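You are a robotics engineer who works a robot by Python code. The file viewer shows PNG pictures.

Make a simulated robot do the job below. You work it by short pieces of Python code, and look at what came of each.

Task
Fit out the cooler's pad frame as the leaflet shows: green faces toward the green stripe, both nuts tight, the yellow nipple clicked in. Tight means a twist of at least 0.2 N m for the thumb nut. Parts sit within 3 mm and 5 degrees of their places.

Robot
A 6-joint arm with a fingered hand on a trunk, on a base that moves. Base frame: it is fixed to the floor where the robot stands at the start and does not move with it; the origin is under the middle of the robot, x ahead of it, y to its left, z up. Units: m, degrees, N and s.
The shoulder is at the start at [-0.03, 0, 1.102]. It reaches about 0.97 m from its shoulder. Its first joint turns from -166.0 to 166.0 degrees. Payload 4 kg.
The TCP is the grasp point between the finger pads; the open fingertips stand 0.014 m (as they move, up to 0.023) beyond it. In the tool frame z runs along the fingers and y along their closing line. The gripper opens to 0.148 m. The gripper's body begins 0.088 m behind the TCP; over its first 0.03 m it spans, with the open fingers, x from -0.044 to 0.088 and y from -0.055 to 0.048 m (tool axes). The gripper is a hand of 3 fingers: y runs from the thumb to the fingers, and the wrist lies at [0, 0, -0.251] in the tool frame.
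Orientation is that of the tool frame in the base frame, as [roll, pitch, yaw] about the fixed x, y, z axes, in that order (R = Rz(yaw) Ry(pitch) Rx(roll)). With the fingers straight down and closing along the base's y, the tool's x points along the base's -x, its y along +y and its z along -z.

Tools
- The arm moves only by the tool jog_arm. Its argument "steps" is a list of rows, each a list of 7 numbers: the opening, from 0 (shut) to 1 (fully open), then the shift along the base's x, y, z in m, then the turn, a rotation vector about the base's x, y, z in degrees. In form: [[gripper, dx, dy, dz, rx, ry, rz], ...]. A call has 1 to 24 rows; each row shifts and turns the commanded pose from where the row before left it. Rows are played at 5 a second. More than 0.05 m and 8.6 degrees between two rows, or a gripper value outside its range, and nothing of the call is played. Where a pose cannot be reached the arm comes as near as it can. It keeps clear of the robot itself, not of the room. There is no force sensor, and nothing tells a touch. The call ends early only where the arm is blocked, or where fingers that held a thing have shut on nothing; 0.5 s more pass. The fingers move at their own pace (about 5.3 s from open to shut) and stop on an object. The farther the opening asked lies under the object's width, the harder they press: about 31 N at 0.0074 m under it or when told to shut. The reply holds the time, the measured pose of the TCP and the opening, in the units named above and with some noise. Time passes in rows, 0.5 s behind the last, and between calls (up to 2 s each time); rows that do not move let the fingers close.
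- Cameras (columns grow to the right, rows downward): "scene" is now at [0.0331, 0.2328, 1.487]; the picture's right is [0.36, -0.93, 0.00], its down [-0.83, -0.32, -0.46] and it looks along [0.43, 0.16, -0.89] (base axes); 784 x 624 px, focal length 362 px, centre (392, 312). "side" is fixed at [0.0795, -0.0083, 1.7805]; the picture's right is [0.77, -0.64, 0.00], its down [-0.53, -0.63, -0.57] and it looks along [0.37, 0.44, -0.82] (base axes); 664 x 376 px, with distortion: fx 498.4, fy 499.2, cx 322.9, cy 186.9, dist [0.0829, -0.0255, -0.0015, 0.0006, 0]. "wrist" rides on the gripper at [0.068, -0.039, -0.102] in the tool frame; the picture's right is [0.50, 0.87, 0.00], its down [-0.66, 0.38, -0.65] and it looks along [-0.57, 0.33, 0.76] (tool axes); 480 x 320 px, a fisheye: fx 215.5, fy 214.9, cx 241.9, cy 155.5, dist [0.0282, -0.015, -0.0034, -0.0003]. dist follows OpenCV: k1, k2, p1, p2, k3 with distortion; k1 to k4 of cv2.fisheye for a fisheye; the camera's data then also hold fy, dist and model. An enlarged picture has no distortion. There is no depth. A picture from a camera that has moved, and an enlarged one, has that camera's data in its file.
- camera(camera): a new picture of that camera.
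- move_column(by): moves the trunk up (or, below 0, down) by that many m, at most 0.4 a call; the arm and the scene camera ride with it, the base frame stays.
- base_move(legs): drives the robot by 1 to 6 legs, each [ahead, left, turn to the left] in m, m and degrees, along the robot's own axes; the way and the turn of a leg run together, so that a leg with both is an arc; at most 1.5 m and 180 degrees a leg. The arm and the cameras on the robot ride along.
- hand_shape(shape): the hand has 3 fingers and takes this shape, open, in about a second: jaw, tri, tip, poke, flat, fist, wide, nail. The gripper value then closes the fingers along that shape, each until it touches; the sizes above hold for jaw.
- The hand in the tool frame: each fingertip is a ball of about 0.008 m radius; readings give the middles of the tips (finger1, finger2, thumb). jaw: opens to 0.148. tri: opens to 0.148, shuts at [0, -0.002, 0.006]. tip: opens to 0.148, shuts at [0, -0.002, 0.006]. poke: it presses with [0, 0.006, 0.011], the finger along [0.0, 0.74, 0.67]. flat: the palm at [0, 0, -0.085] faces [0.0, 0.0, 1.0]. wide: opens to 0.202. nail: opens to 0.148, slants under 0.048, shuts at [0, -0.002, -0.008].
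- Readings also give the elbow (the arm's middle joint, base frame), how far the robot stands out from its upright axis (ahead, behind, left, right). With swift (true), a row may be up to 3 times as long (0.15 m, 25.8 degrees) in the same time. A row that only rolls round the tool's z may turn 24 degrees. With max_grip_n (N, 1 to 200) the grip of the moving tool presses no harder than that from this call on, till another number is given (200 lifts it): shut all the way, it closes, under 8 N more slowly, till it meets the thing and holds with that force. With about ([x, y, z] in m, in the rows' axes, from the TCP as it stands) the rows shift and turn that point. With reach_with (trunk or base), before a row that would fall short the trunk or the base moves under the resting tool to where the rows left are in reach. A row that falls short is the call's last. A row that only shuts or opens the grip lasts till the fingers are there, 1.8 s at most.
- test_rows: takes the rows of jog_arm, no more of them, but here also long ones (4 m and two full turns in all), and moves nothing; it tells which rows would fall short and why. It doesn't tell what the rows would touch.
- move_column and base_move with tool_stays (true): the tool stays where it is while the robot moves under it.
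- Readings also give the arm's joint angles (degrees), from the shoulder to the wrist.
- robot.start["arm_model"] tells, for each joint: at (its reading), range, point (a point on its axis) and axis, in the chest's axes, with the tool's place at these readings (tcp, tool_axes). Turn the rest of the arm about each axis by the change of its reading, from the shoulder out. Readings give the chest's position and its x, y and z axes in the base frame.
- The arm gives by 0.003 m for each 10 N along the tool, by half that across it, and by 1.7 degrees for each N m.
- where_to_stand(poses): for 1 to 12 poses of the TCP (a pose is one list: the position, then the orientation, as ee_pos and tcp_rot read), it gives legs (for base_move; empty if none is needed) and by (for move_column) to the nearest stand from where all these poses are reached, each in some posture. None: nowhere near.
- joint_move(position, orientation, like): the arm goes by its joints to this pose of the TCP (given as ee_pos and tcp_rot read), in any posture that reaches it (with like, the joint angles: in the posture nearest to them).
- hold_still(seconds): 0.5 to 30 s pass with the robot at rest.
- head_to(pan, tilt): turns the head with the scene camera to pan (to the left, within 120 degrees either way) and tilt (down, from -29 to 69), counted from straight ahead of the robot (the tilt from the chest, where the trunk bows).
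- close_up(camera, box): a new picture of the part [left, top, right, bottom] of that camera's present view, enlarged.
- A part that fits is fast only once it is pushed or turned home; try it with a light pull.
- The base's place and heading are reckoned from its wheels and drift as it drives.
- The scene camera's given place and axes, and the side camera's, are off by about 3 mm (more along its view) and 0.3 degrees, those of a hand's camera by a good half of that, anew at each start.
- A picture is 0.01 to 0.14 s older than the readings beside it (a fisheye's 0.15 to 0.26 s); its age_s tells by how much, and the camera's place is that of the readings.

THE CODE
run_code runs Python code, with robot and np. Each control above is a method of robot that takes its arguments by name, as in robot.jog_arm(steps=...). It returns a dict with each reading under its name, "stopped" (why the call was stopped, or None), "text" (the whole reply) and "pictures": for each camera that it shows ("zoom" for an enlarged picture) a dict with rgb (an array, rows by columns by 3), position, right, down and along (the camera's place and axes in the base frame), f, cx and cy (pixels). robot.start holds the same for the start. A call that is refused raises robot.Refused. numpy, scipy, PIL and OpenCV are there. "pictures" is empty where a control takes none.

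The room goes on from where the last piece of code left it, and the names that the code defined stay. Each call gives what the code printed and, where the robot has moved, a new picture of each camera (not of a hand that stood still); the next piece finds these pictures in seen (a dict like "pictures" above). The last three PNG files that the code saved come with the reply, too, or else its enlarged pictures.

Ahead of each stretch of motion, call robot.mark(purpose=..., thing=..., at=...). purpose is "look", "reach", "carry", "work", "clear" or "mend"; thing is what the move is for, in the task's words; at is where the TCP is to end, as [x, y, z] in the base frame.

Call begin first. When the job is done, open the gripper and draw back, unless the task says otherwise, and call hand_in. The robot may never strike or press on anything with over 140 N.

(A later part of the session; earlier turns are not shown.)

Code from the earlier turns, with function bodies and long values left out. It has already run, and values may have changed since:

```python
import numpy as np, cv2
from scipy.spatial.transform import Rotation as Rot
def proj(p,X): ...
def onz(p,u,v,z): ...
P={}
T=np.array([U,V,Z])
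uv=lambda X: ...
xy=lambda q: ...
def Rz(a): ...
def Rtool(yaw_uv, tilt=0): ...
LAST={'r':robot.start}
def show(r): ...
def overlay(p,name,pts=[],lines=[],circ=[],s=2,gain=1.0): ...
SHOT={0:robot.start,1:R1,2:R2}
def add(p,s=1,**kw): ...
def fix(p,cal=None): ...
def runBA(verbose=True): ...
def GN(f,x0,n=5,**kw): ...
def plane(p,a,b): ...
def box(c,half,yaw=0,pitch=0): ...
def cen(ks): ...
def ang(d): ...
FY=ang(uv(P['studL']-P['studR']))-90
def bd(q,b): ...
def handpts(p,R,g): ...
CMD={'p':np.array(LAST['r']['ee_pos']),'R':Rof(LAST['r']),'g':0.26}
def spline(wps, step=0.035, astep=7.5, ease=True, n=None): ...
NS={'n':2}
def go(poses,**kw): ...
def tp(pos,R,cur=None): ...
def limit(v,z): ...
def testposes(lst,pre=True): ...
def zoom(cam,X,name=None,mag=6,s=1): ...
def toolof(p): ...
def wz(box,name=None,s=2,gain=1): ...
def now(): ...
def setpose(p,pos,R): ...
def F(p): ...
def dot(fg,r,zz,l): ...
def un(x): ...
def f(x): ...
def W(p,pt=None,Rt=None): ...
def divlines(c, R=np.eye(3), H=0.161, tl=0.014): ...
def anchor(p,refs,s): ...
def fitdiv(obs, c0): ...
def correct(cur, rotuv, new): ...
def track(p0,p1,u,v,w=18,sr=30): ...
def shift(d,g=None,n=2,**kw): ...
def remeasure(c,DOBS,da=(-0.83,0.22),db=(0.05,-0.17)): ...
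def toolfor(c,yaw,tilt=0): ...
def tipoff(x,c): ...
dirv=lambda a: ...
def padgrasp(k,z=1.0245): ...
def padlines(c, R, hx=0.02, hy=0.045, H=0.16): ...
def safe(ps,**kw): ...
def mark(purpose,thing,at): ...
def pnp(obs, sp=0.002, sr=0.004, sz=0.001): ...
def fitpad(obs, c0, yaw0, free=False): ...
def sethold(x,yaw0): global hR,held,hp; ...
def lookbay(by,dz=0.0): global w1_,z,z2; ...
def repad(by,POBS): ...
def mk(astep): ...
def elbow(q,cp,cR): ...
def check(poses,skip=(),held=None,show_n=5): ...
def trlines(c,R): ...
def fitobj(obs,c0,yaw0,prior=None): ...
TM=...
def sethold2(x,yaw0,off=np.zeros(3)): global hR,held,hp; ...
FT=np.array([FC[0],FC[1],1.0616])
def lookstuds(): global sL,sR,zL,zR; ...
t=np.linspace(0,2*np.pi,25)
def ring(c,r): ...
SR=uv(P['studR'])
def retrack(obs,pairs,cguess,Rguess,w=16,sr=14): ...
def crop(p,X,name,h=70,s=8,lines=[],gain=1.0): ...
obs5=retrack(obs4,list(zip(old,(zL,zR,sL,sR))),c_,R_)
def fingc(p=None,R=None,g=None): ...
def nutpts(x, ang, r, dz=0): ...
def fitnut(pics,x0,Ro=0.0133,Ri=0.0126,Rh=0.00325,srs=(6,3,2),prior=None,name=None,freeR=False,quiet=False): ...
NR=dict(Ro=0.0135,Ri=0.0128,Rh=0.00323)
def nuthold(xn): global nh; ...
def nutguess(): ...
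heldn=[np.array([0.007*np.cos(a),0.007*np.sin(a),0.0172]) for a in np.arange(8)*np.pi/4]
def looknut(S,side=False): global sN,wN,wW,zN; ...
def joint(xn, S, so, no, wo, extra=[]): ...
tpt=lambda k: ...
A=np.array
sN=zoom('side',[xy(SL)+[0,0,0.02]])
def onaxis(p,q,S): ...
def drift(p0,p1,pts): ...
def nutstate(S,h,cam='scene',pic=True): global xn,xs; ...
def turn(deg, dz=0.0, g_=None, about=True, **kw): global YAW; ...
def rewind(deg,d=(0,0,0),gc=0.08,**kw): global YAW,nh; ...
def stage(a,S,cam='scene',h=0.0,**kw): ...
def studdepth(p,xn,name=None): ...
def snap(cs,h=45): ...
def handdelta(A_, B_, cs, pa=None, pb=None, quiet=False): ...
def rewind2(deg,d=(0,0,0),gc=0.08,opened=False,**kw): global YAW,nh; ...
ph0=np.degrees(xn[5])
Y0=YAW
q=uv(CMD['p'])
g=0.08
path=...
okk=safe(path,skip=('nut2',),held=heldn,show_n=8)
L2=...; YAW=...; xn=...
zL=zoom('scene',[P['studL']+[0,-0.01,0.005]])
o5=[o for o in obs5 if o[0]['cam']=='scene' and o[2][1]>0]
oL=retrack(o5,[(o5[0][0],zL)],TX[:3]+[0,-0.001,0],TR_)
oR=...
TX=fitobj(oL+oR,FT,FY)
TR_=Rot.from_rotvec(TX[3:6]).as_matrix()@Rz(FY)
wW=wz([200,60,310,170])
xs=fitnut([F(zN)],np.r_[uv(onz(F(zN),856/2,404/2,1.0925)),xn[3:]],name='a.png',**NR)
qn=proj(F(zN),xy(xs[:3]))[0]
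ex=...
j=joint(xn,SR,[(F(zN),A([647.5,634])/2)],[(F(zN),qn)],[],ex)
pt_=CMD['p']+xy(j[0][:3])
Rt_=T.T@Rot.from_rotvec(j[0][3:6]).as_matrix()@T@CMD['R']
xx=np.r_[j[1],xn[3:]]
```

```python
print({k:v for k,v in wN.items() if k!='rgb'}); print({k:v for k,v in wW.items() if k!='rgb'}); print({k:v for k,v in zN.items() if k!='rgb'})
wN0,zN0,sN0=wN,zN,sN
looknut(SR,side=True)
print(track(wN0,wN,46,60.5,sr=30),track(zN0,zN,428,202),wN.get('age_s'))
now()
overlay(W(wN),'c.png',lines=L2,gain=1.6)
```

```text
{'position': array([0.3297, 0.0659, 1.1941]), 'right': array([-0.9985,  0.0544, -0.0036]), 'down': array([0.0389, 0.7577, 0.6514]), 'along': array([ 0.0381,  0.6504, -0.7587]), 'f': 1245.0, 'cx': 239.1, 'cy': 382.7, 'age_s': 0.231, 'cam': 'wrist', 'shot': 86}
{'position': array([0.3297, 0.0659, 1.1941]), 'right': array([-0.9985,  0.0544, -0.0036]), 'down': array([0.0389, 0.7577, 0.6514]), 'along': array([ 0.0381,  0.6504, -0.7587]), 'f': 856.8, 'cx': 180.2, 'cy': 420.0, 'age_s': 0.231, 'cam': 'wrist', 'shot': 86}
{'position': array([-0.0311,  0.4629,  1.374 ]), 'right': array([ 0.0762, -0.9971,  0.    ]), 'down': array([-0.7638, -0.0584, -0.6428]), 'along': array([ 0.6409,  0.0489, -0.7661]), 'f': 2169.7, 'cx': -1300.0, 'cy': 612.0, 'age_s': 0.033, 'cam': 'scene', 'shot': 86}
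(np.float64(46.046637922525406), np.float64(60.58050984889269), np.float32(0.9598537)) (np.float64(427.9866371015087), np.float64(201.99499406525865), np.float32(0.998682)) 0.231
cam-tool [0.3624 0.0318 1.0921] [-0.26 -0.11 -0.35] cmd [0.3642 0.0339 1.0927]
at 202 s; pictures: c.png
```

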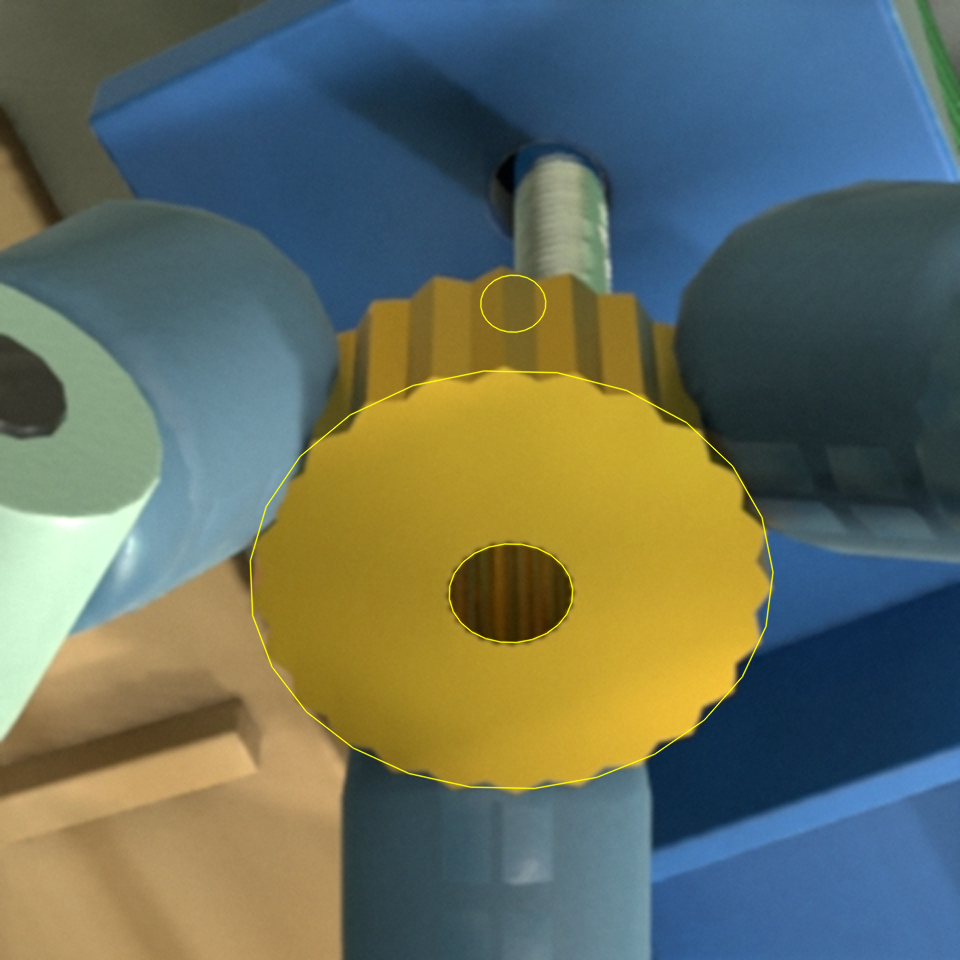

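```python
def still(s=0.5):
    r=robot.hold_still(seconds=s); LAST['r']=r; NS['n']+=1; SHOT[NS['n']]=r; show(r)
still()
wW0=wW; looknut(SR,side=True); wW=wz([200,60,310,170])
xn=fitnut([W(wN)],nutguess(),**NR); nuthold(xn)
xs=fitnut([F(zN)],xs,**NR); qn=proj(F(zN),xy(xs[:3]))[0]; print(qn*2)
def retr(ex,new,sr=45):
    out=[]
    for p,X,q in ex:
        p1=new[0] if p['f']<1000 else new[1]; u,v,s=track(p,p1,*q,w=12,sr=sr); print(np.round([u-q[0],v-q[1],s],2))
        if s>0.85: out.append((p1,X,A([u,v])))
    return out
ex1=retr(ex,(wW,wN))
j=joint(xn,SR,[(F(zN),A([647.5,634])/2)],[(F(zN),qn)],[],ex1)
pt_=CMD['p']+xy(j[0][:3]); Rt_=T.T@Rot.from_rotvec(j[0][3:6]).as_matrix()@T@CMD['R']
print([(proj(W(p,pt_,Rt_),xy(X))[0]-q).round(1) for p,X,q in ex1])
overlay(W(wN,pt_,Rt_),'c.png',lines=[ring(j[2]-[0,0,.0162],.003),ring(j[2],.002),ring(tpt('hR'),.004)],gain=1.6)
xx=np.r_[j[1],xn[3:]]
crop(F(sN),xy(j[1]),'b.png',h=80,s=6,lines=[nutpts(xx,t,.0135),nutpts(xx,t,.0135,-.01)],gain=1.5);
```

```text
t 202.9 stopped None uvz [0.3634 0.0333 1.0926] rot [-179.9, -0.1, -123.0] w 0.0249 q [37.7, -5.0, 0.0, 91.7, 7.1, 83.7, -168.4] 
 tips [[0.0174, 0.0084, 0.0052], [-0.0154, 0.0091, 0.0055], [-0.0001, -0.02, 0.0051]]
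nut [0.3632 0.0325 1.0928] rel CMD mm [-1.07 -1.38  0.15] tilt [ 1.18 -0.41] phase -109.1 R [13.5  12.8   3.21] n [68]
nut [0.3618 0.0322 1.0931] rel CMD mm [-2.4  -1.71  0.47] tilt [ 1.33 -0.24] phase -109.49 R [13.5  12.8   3.21] n [40]
[847.7129 404.8748]
[-10.64   8.95   0.79]
[-13.25   8.05   0.99]
[-9.61  4.99  0.98]
[-16.99  11.69   0.99]
[0.89 4.9  0.7 ]
rms 0.46 hand off [ 0.17 -3.05 -1.35] [-0.05  0.09 -0.03] dS [-0.24 -0.28  0.18] dd 0.14 nut-stud [ 0.37 -4.07 29.51] tcp-stud [ 1.41 -2.77 29.47]
[array([0.5, 0.1]), array([0.3, 0.3]), array([-0.2, -0.7])]
at 203 s; pictures: scene, wrist, side, c.png, b.png
```

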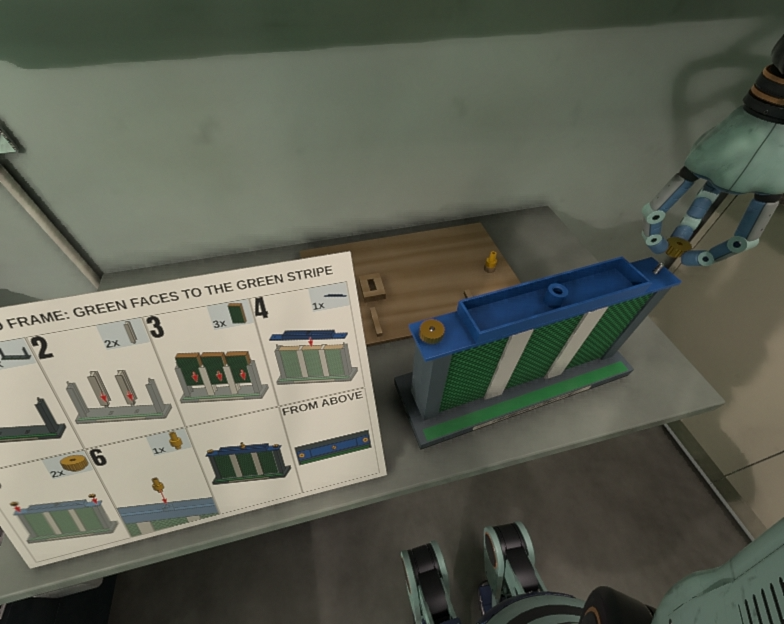

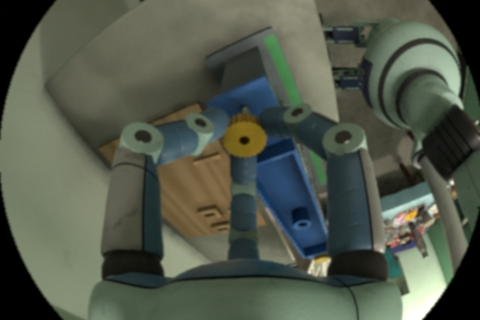

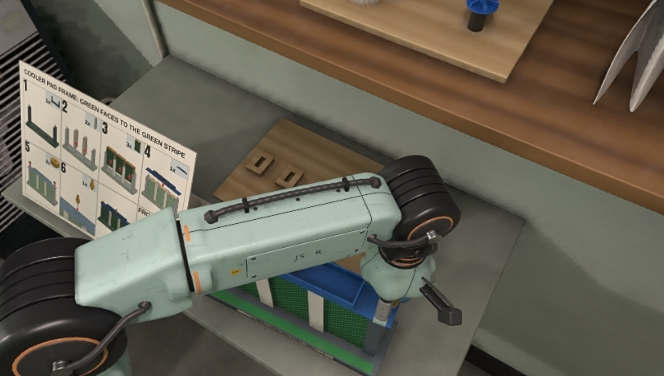

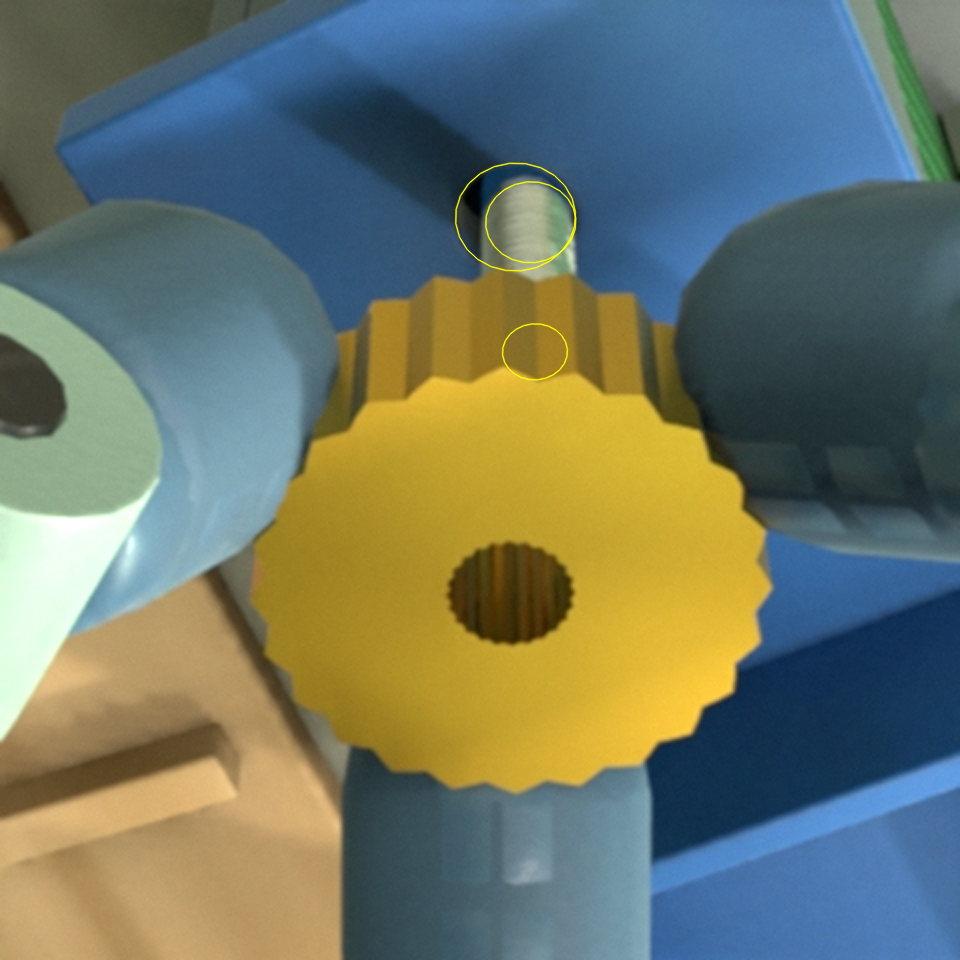

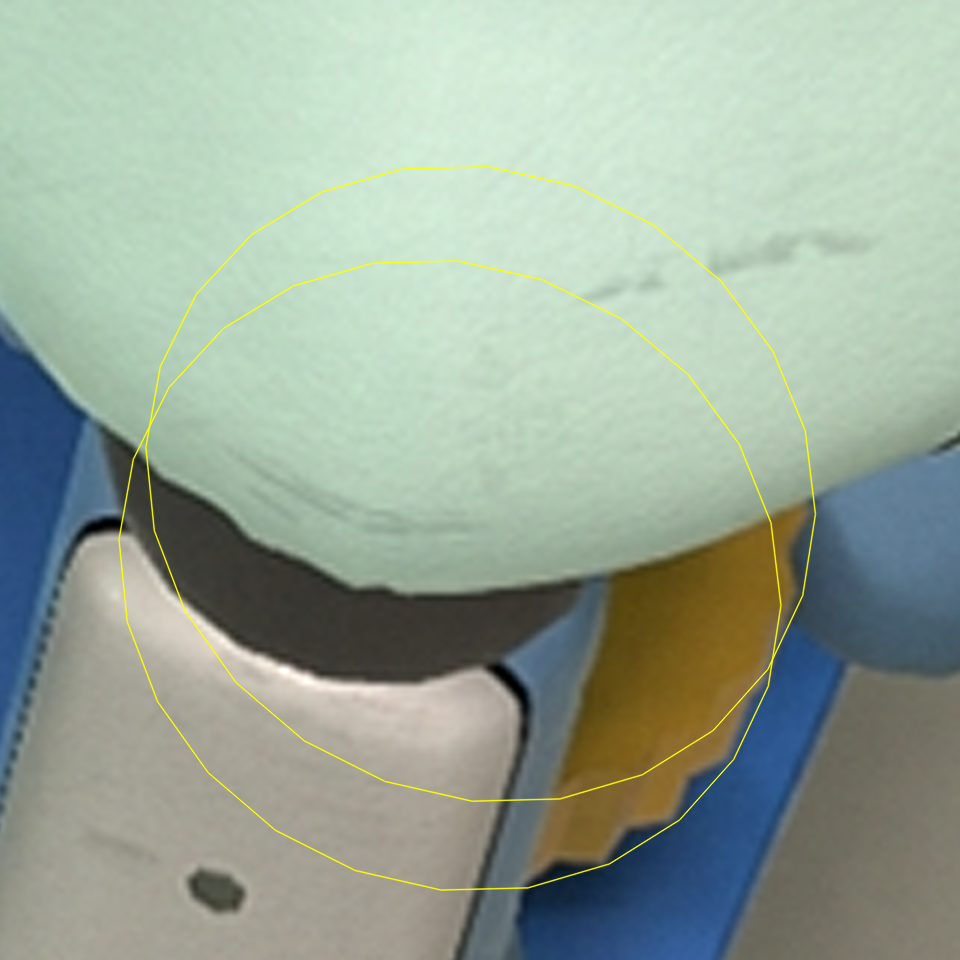

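```python
q=uv(CMD['p'])
ps=spline([(q+[-0.0003,0.0036,-0.013],CMD['R'],g)],n=3); go(ps+ps[-1:])
looknut(SR,side=True); wW=wz([200,60,310,170])
xn=fitnut([W(wN)],nutguess(),**NR); nuthold(xn)
xs=fitnut([F(zN)],np.r_[SR+[0,-0.0003,0.0166],xn[3:]],srs=(10,6,3,2),**NR); qn=proj(F(zN),xy(xs[:3]))[0]; print(qn*2)
ex2=retr(ex1,(wW,wN))
print(drift(zN0,zN,[(438.5,429),(260.5,437),(81.5,278)]))
j=joint(xn,SR,[],[(F(zN),qn)],[],ex2)
pt_=CMD['p']+xy(j[0][:3]); Rt_=T.T@Rot.from_rotvec(j[0][3:6]).as_matrix()@T@CMD['R']
print([(proj(W(p,pt_,Rt_),xy(X))[0]-q).round(1) for p,X,q in ex2])
overlay(W(wW,pt_,Rt_),'c.png',pts=[xy(tpt(k)) for k in ('ebr','efr','bfr')],lines=[ring(j[2]-[0,0,.0162],.003),ring(tpt('hR'),.004)],gain=1.6)
xx=np.r_[j[1],xn[3:]]
crop(F(sN),xy(j[1]),'b.png',h=80,s=5,lines=[nutpts(xx,t,.0135),nutpts(xx,t,.0135,-.01)],gain=1.5)
crop(F(zN),xy(j[1]-[0,0,.01]),'a.png',h=120,s=4,lines=[nutpts(xx,t,.0135),ring(SR,.002),nutpts(xx,t,.0032,-.0148)],gain=1.5);
```

```text
t 204.0 stopped None uvz [0.3623 0.0369 1.079 ] rot [-179.9, -0.1, -123.0] w 0.0249 q [37.0, -5.3, 0.0, 94.1, 7.0, 81.6, -167.9] 
 tips [[0.0174, 0.0084, 0.0052], [-0.0154, 0.0091, 0.0055], [-0.0001, -0.02, 0.0051]]
 err mm [-1.6 -0.6 -0.7] deg [-0.14  0.02 -0.23] chest [-0.0983, 0.2406, 0.981]
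nut [0.3631 0.0365 1.0795] rel CMD mm [-0.8  -1.02 -0.11] tilt [0.49 0.28] phase -109.25 R [13.5  12.81  3.19] n [68]
nut [0.3606 0.0391 1.0825] rel CMD mm [-3.37  1.62  2.87] tilt [0.64 1.12] phase -109.6 R [13.5 12.8  3.2] n [36]
[734.9141 506.0452]
[-0.15  5.2   0.99]
[ 8.7  27.12  0.98]
[-10.14  15.74   0.93]
[array([-4.01,  0.47,  0.96]), array([-4.04,  0.18,  0.92]), array([-3.16,  1.07,  0.99])]
rms 0.61 hand off [ 0.44 -2.41 -0.5 ] [-0.   -0.11  0.08] dS [0. 0. 0.] dd 0.07 nut-stud [ 0.35  0.22 17.33] tcp-stud [ 1.14  1.19 17.5 ]
[array([ 0.5, -2.2]), array([-0.4, -1. ]), array([-0.4,  2.5])]
at 204 s; pictures: scene, wrist, side, c.png, b.png, a.png
```

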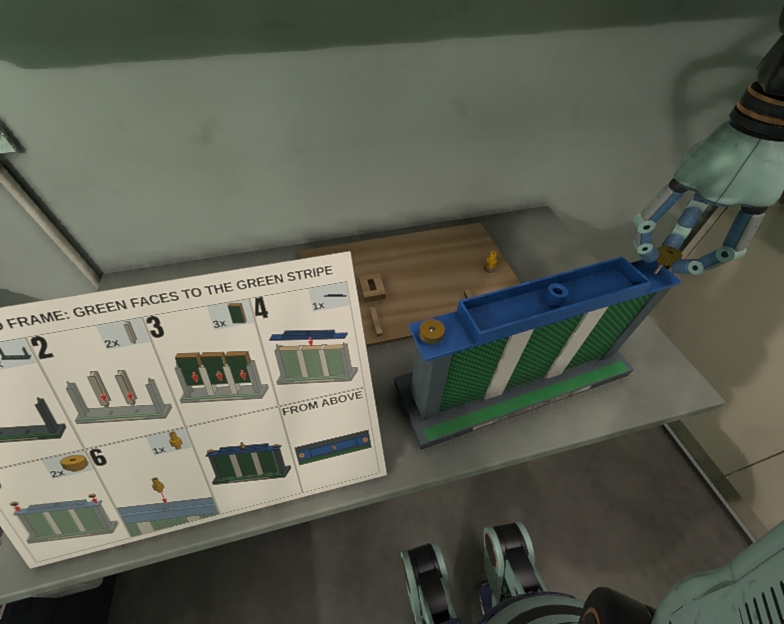

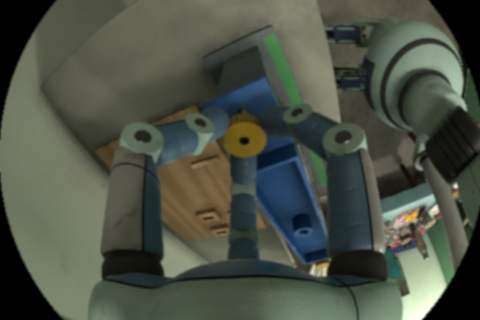

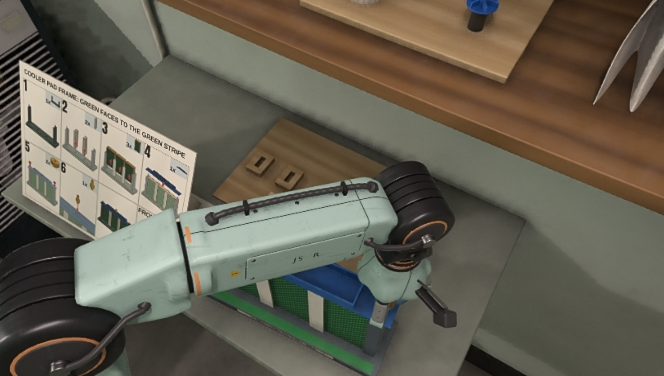

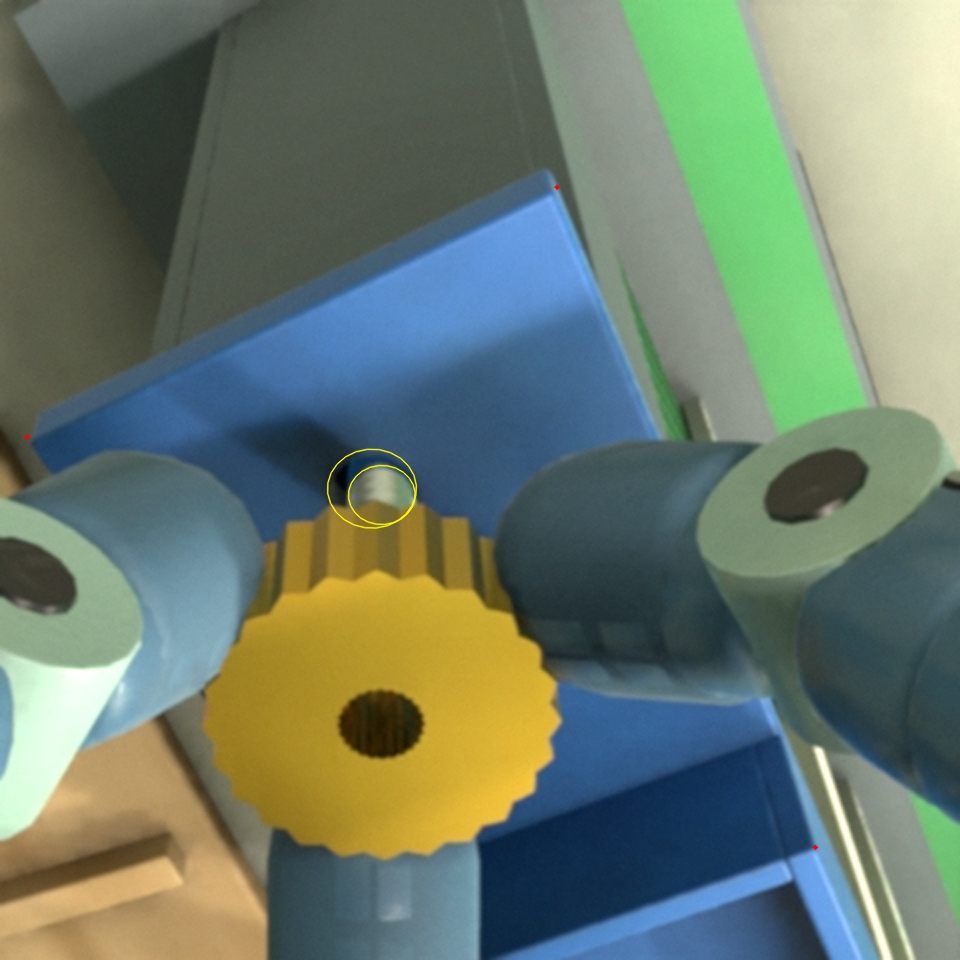

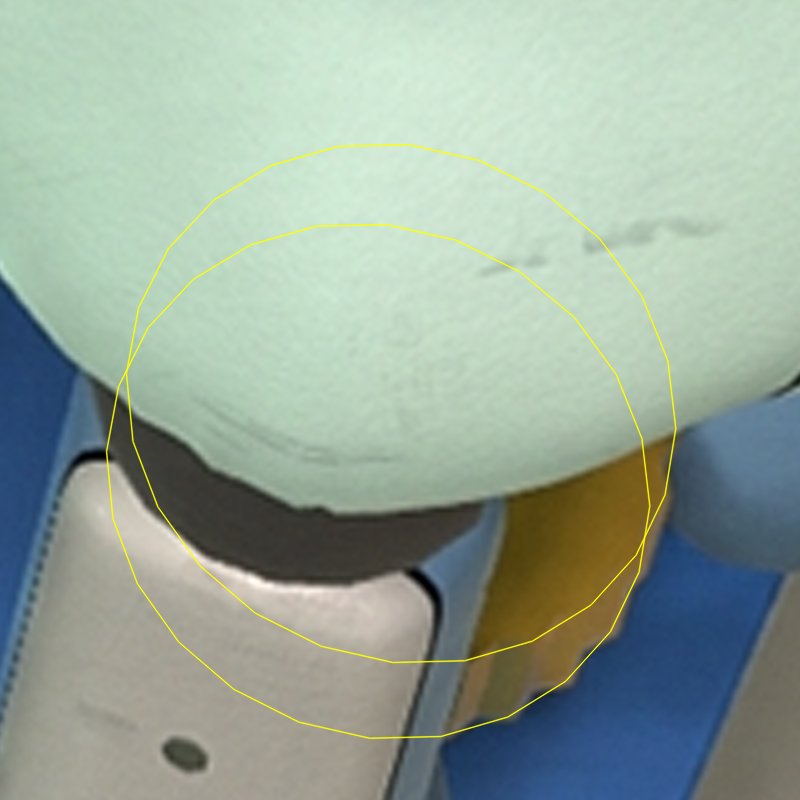

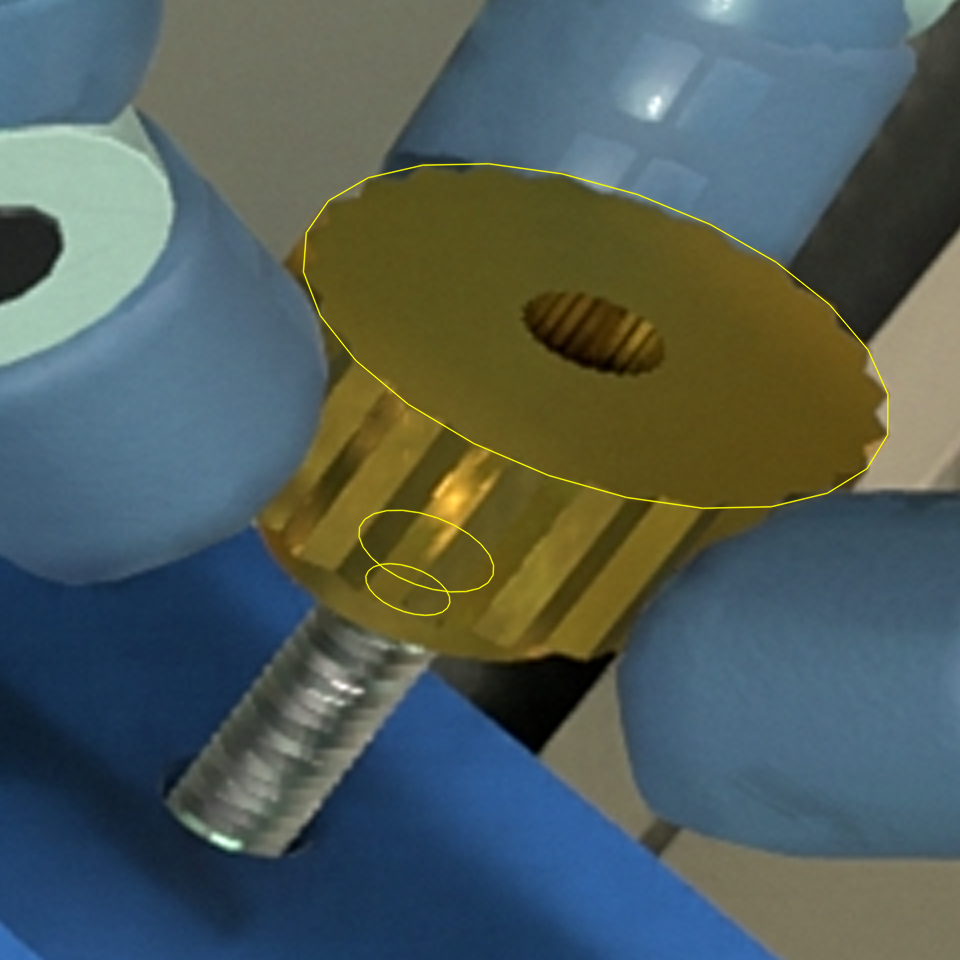

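```python
q=uv(CMD['p'])+[0,0.0002,0]; h0=xn[2]-uv(CMD['p'])[2]
go([(xy(q+[0,0,dz]),CMD['R'],g) for dz in (-0.002,-0.0045,-0.007)])
nutstate(SR,0.0104)
if abs(xn[2]-uv(CMD['p'])[2]-h0)<0.0006 and np.hypot(*np.degrees(xn[3:5]))<3:
    go([(xy(q+[0,0,dz]),CMD['R'],g) for dz in (-0.0095,-0.012,-0.0138,-0.0138)])
    nutstate(SR,0.003); studdepth(W(wN),xn,'b.png')
```

```text
t 205.0 stopped None uvz [0.3624 0.0389 1.0721] rot [-179.9, -0.1, -123.0] w 0.0249 q [36.8, -5.4, 0.0, 95.4, 7.0, 80.3, -167.9] 
 tips [[0.0174, 0.0084, 0.0052], [-0.0154, 0.0091, 0.0055], [-0.0001, -0.02, 0.0051]]
 err mm [-1.5  1.2 -0.6] deg [-0.14  0.02 -0.23] chest [-0.0983, 0.2406, 0.981]
nut [0.3632 0.0366 1.0727] rel CMD mm [-0.74 -1.14  0.02] tilt [0.35 0.28] phase -109.3 R [13.5  12.81  3.18] n [67]
nut [0.361 0.038 1.074] rel CMD mm [-2.89  0.23  1.33] tilt [0.4  0.85] phase -109.14 R [13.5  12.83  3.18] n [42]
nut top - stud top [0.17 0.1  9.47]
t 205.8 stopped None uvz [0.3627 0.0387 1.0641] rot [-179.8, -0.1, -123.0] w 0.0254 q [36.7, -5.4, 0.0, 96.6, 7.1, 79.1, -168.0] 
 tips [[0.0174, 0.0084, 0.0052], [-0.0152, 0.0085, 0.0053], [-0.0001, -0.02, 0.0051]]
 err mm [-1.2  1.  -1.8] deg [-0.22 -0.05 -0.23] chest [-0.0981, 0.2406, 0.9811]
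nut [0.3635 0.0362 1.0661] rel CMD mm [-0.38 -1.48  0.23] tilt [0.1  0.01] phase -109.87 R [13.5  12.8   3.19] n [68]
nut [0.3621 0.0354 1.0656] rel CMD mm [-1.78 -2.32 -0.24] tilt [0.2  0.22] phase -110.0 R [13.5  12.82  3.21] n [35]
nut top - stud top [-0.14 -0.08  2.8 ]
stud depth mm 4.12 score 6.6
at 206 s; pictures: scene, wrist, side, c.png, a.png, b.png
```

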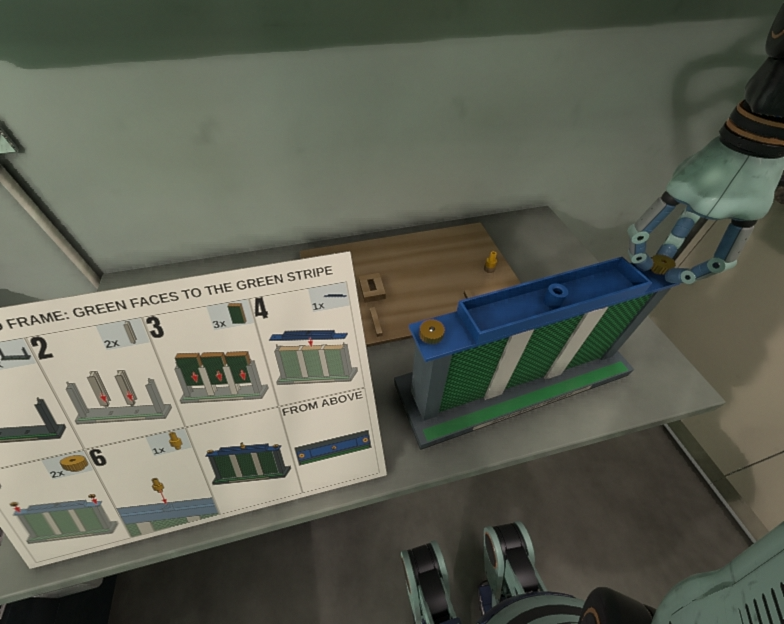

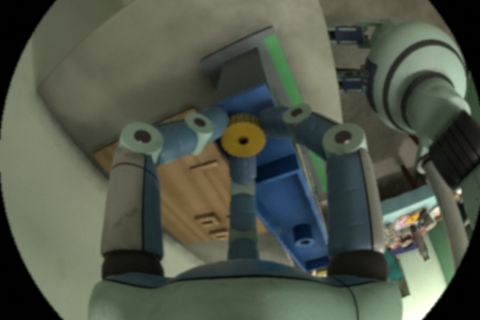

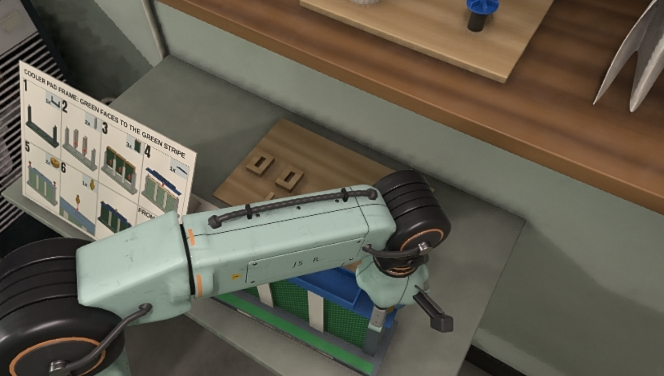

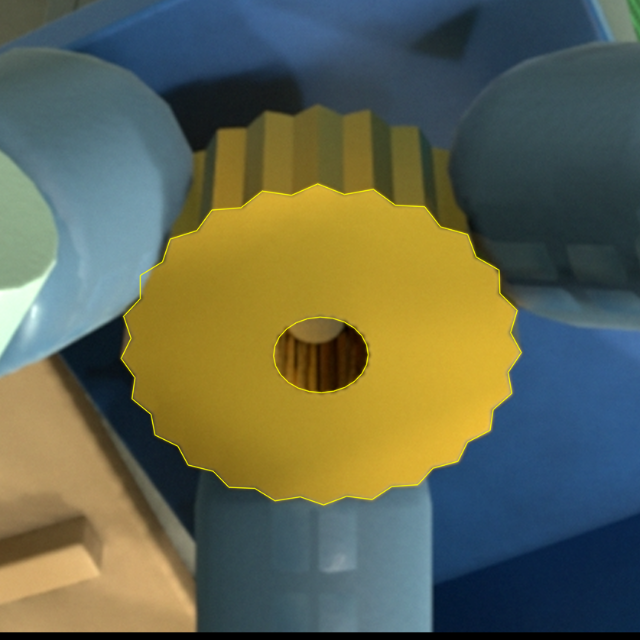

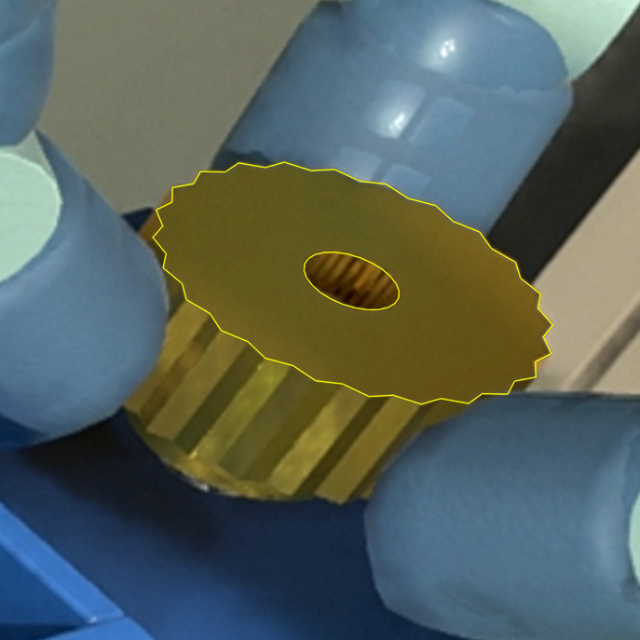

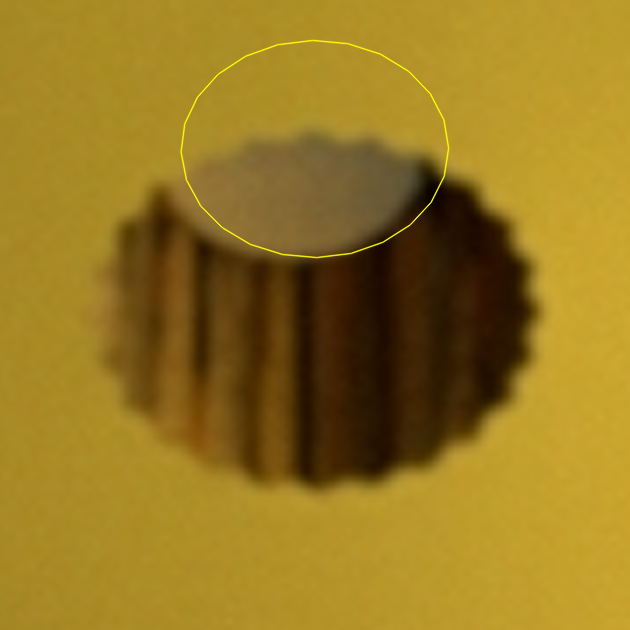

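```python
q=uv(CMD['p'])
go([(xy(q+[0.0002,0,-0.0017]),CMD['R'],g)]*2)
nutstate(SR,0.002); studdepth(W(wN),xn,'b.png')
```

```text
t 206.3 stopped None uvz [0.3625 0.0391 1.0639] rot [-179.6, -0.1, -123.1] w 0.0254 q [36.6, -5.6, 0.0, 96.7, 7.0, 79.0, -167.9] 
 tips [[0.0166, 0.0077, 0.0054], [-0.0152, 0.0085, 0.0053], [-0.0001, -0.02, 0.0051]]
 err mm [-1.6  1.4 -0.3] deg [-0.37 -0.17 -0.33] chest [-0.0981, 0.2404, 0.9811]
nut [0.3638 0.036  1.0647] rel CMD mm [-0.29 -1.72  0.51] tilt [ 0.25 -0.02] phase -109.94 R [13.5  12.8   3.22] n [71]
nut [0.3623 0.0356 1.0656] rel CMD mm [-1.82 -2.09  1.47] tilt [0.23 0.26] phase -110.37 R [13.5  12.83  3.21] n [33]
nut top - stud top [0.08 0.05 2.73]
stud depth mm 2.9 score 19.3
at 206 s; pictures: scene, wrist, side, c.png, a.png, b.png
```

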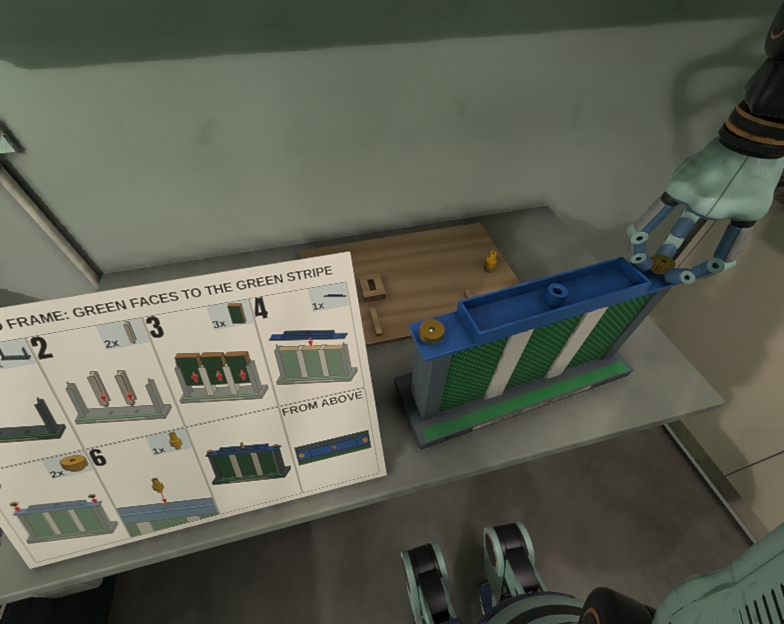

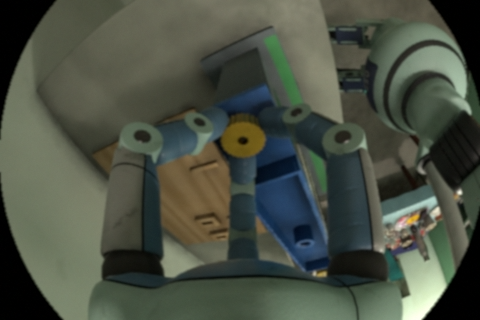

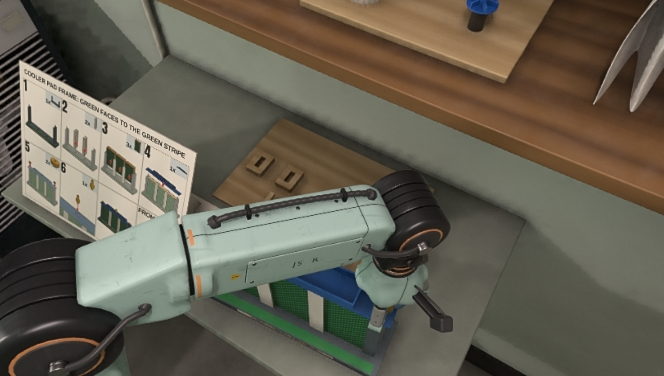

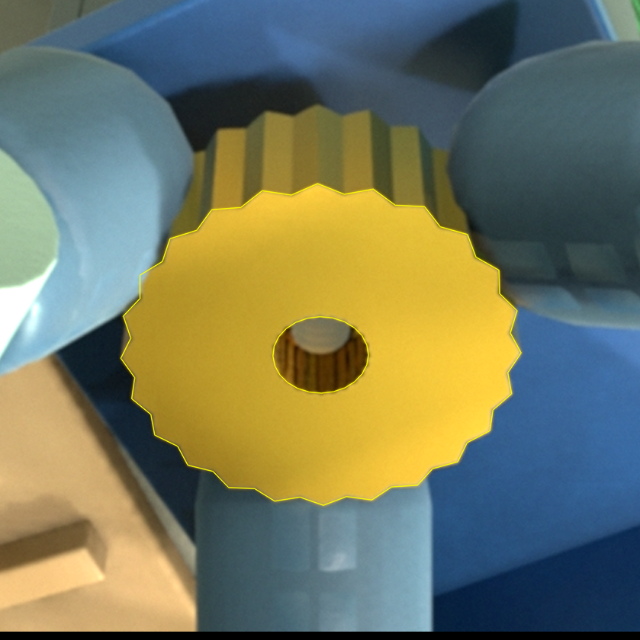

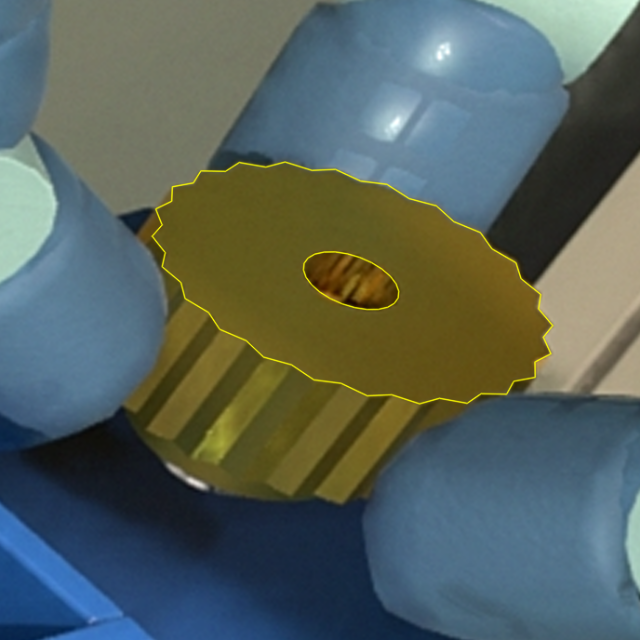

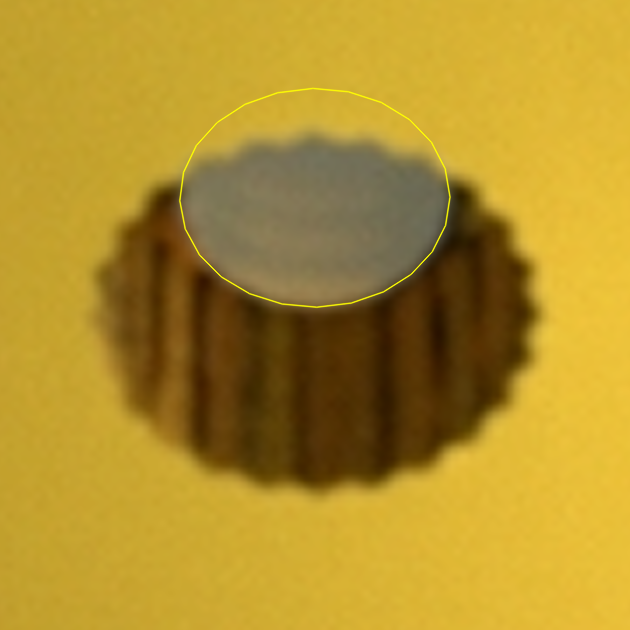

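```python
mark('work','thumb nut',SR+[0,0,0.001])
PH=0
def stroke(a,S,h,**kw):
    global ph0,Y0,PH
    ph0=np.degrees(xn[5]); Y0=YAW; c0=xn[:2].copy(); lag,d=stage(a,S,h=h,**kw); PH+=a-lag; print('total',PH,'d+PH',round(d*1000+PH/360,2))
    return abs(lag)<6 and abs(d*1000+PH/360-2.9)<0.09
ok1=stroke(336,SR,0.002)
if ok1:
    q=uv(CMD['p']); print(q)
    rewind(336,(xn[0]-q[0],xn[1]-q[1],0.0002),gc=0.08,max_grip_n=10)
    nutstate(SR,0.002,pic=False); studdepth(W(wN),xn)
    print(stroke(336,SR,0.001,dz=-0.0005))
```

```text
t 209.9 stopped None uvz [0.3634 0.0372 1.0645] rot [-179.8, -0.2, -99.3] w 0.0254 q [36.7, -5.4, 0.0, 96.7, 7.1, 78.9, 168.3] 
 tips [[0.0179, 0.0091, 0.005], [-0.0152, 0.0085, 0.0053], [-0.0001, -0.02, 0.0051]]
 err mm [-0.  -0.5  0.3] deg [-0.27 -0.09 -0.53]
nut [0.3631 0.036  1.0645] rel CMD mm [-0.27 -1.68  0.4 ] tilt [ 0.41 -0.16] phase -84.2 R [13.5  12.8   3.19] n [72]
nut [0.3639 0.0333 1.0629] rel CMD mm [ 0.51 -4.42 -1.23] tilt [-0.13 -0.03] phase -84.91 R [13.5  12.79  3.24] n [37]
nut top - stud top [0.21 0.13 1.85]
turned 336 lag 1.74
stud depth mm 1.98 score 23.5
total 334.2557551245055 d+PH 2.91
[0.3634 0.0377 1.0642]
t 216.1 stopped None uvz [0.3603 0.0365 1.0623] rot [180.0, -0.1, -123.1] w 0.0286 q [36.9, -5.2, 0.0, 96.7, 7.1, 78.9, -168.3] 
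 tips [[0.0177, 0.0094, 0.0041], [-0.016, 0.0091, 0.0042], [-0.0005, -0.0193, 0.0037]]
 err mm [-2.8  0.5 -2.1] deg [-0.06  0.08 -0.33]
nut [0.3633 0.0359 1.0665] rel CMD mm [ 0.16 -0.16  2.14] tilt [ 0.19 -0.32] phase -84.54 R [13.5  12.8   3.21] n [70]
nut [0.3635 0.0336 1.0633] rel CMD mm [ 0.36 -2.38 -1.02] tilt [ 0.06 -0.03] phase -84.78 R [13.5 12.8  3.2] n [39]
nut top - stud top [0.06 0.04 1.92]
stud depth mm 1.98 score 22.1
t 219.8 stopped None uvz [0.3618 0.0362 1.0626] rot [180.0, 0.2, -99.2] w 0.0277 q [37.1, -5.0, 0.0, 96.5, 7.5, 79.1, 167.7] 
 tips [[0.0174, 0.0095, 0.0043], [-0.0161, 0.0099, 0.0048], [-0.0005, -0.0193, 0.0037]]
 err mm [-1.3  0.2 -1.3] deg [ 0.18 -0.09 -0.43]
nut [0.363  0.0359 1.0646] rel CMD mm [-0.07 -0.06  0.71] tilt [ 0.04 -0.06] phase -54.66 R [13.5  12.81  3.18] n [71]
nut [0.3633 0.0344 1.0628] rel CMD mm [ 0.22 -1.54 -1.02] tilt [ 0.18 -0.18] phase -55.38 R [13.5  12.8   3.22] n [34]
nut top - stud top [0.26 0.15 0.95]
turned 336 lag 5.89
stud depth mm 1.08 score 29.1
total 664.3685520932193 d+PH 2.93
True
at 220 s; pictures: scene, wrist, side, c.png, a.png, b.png
```

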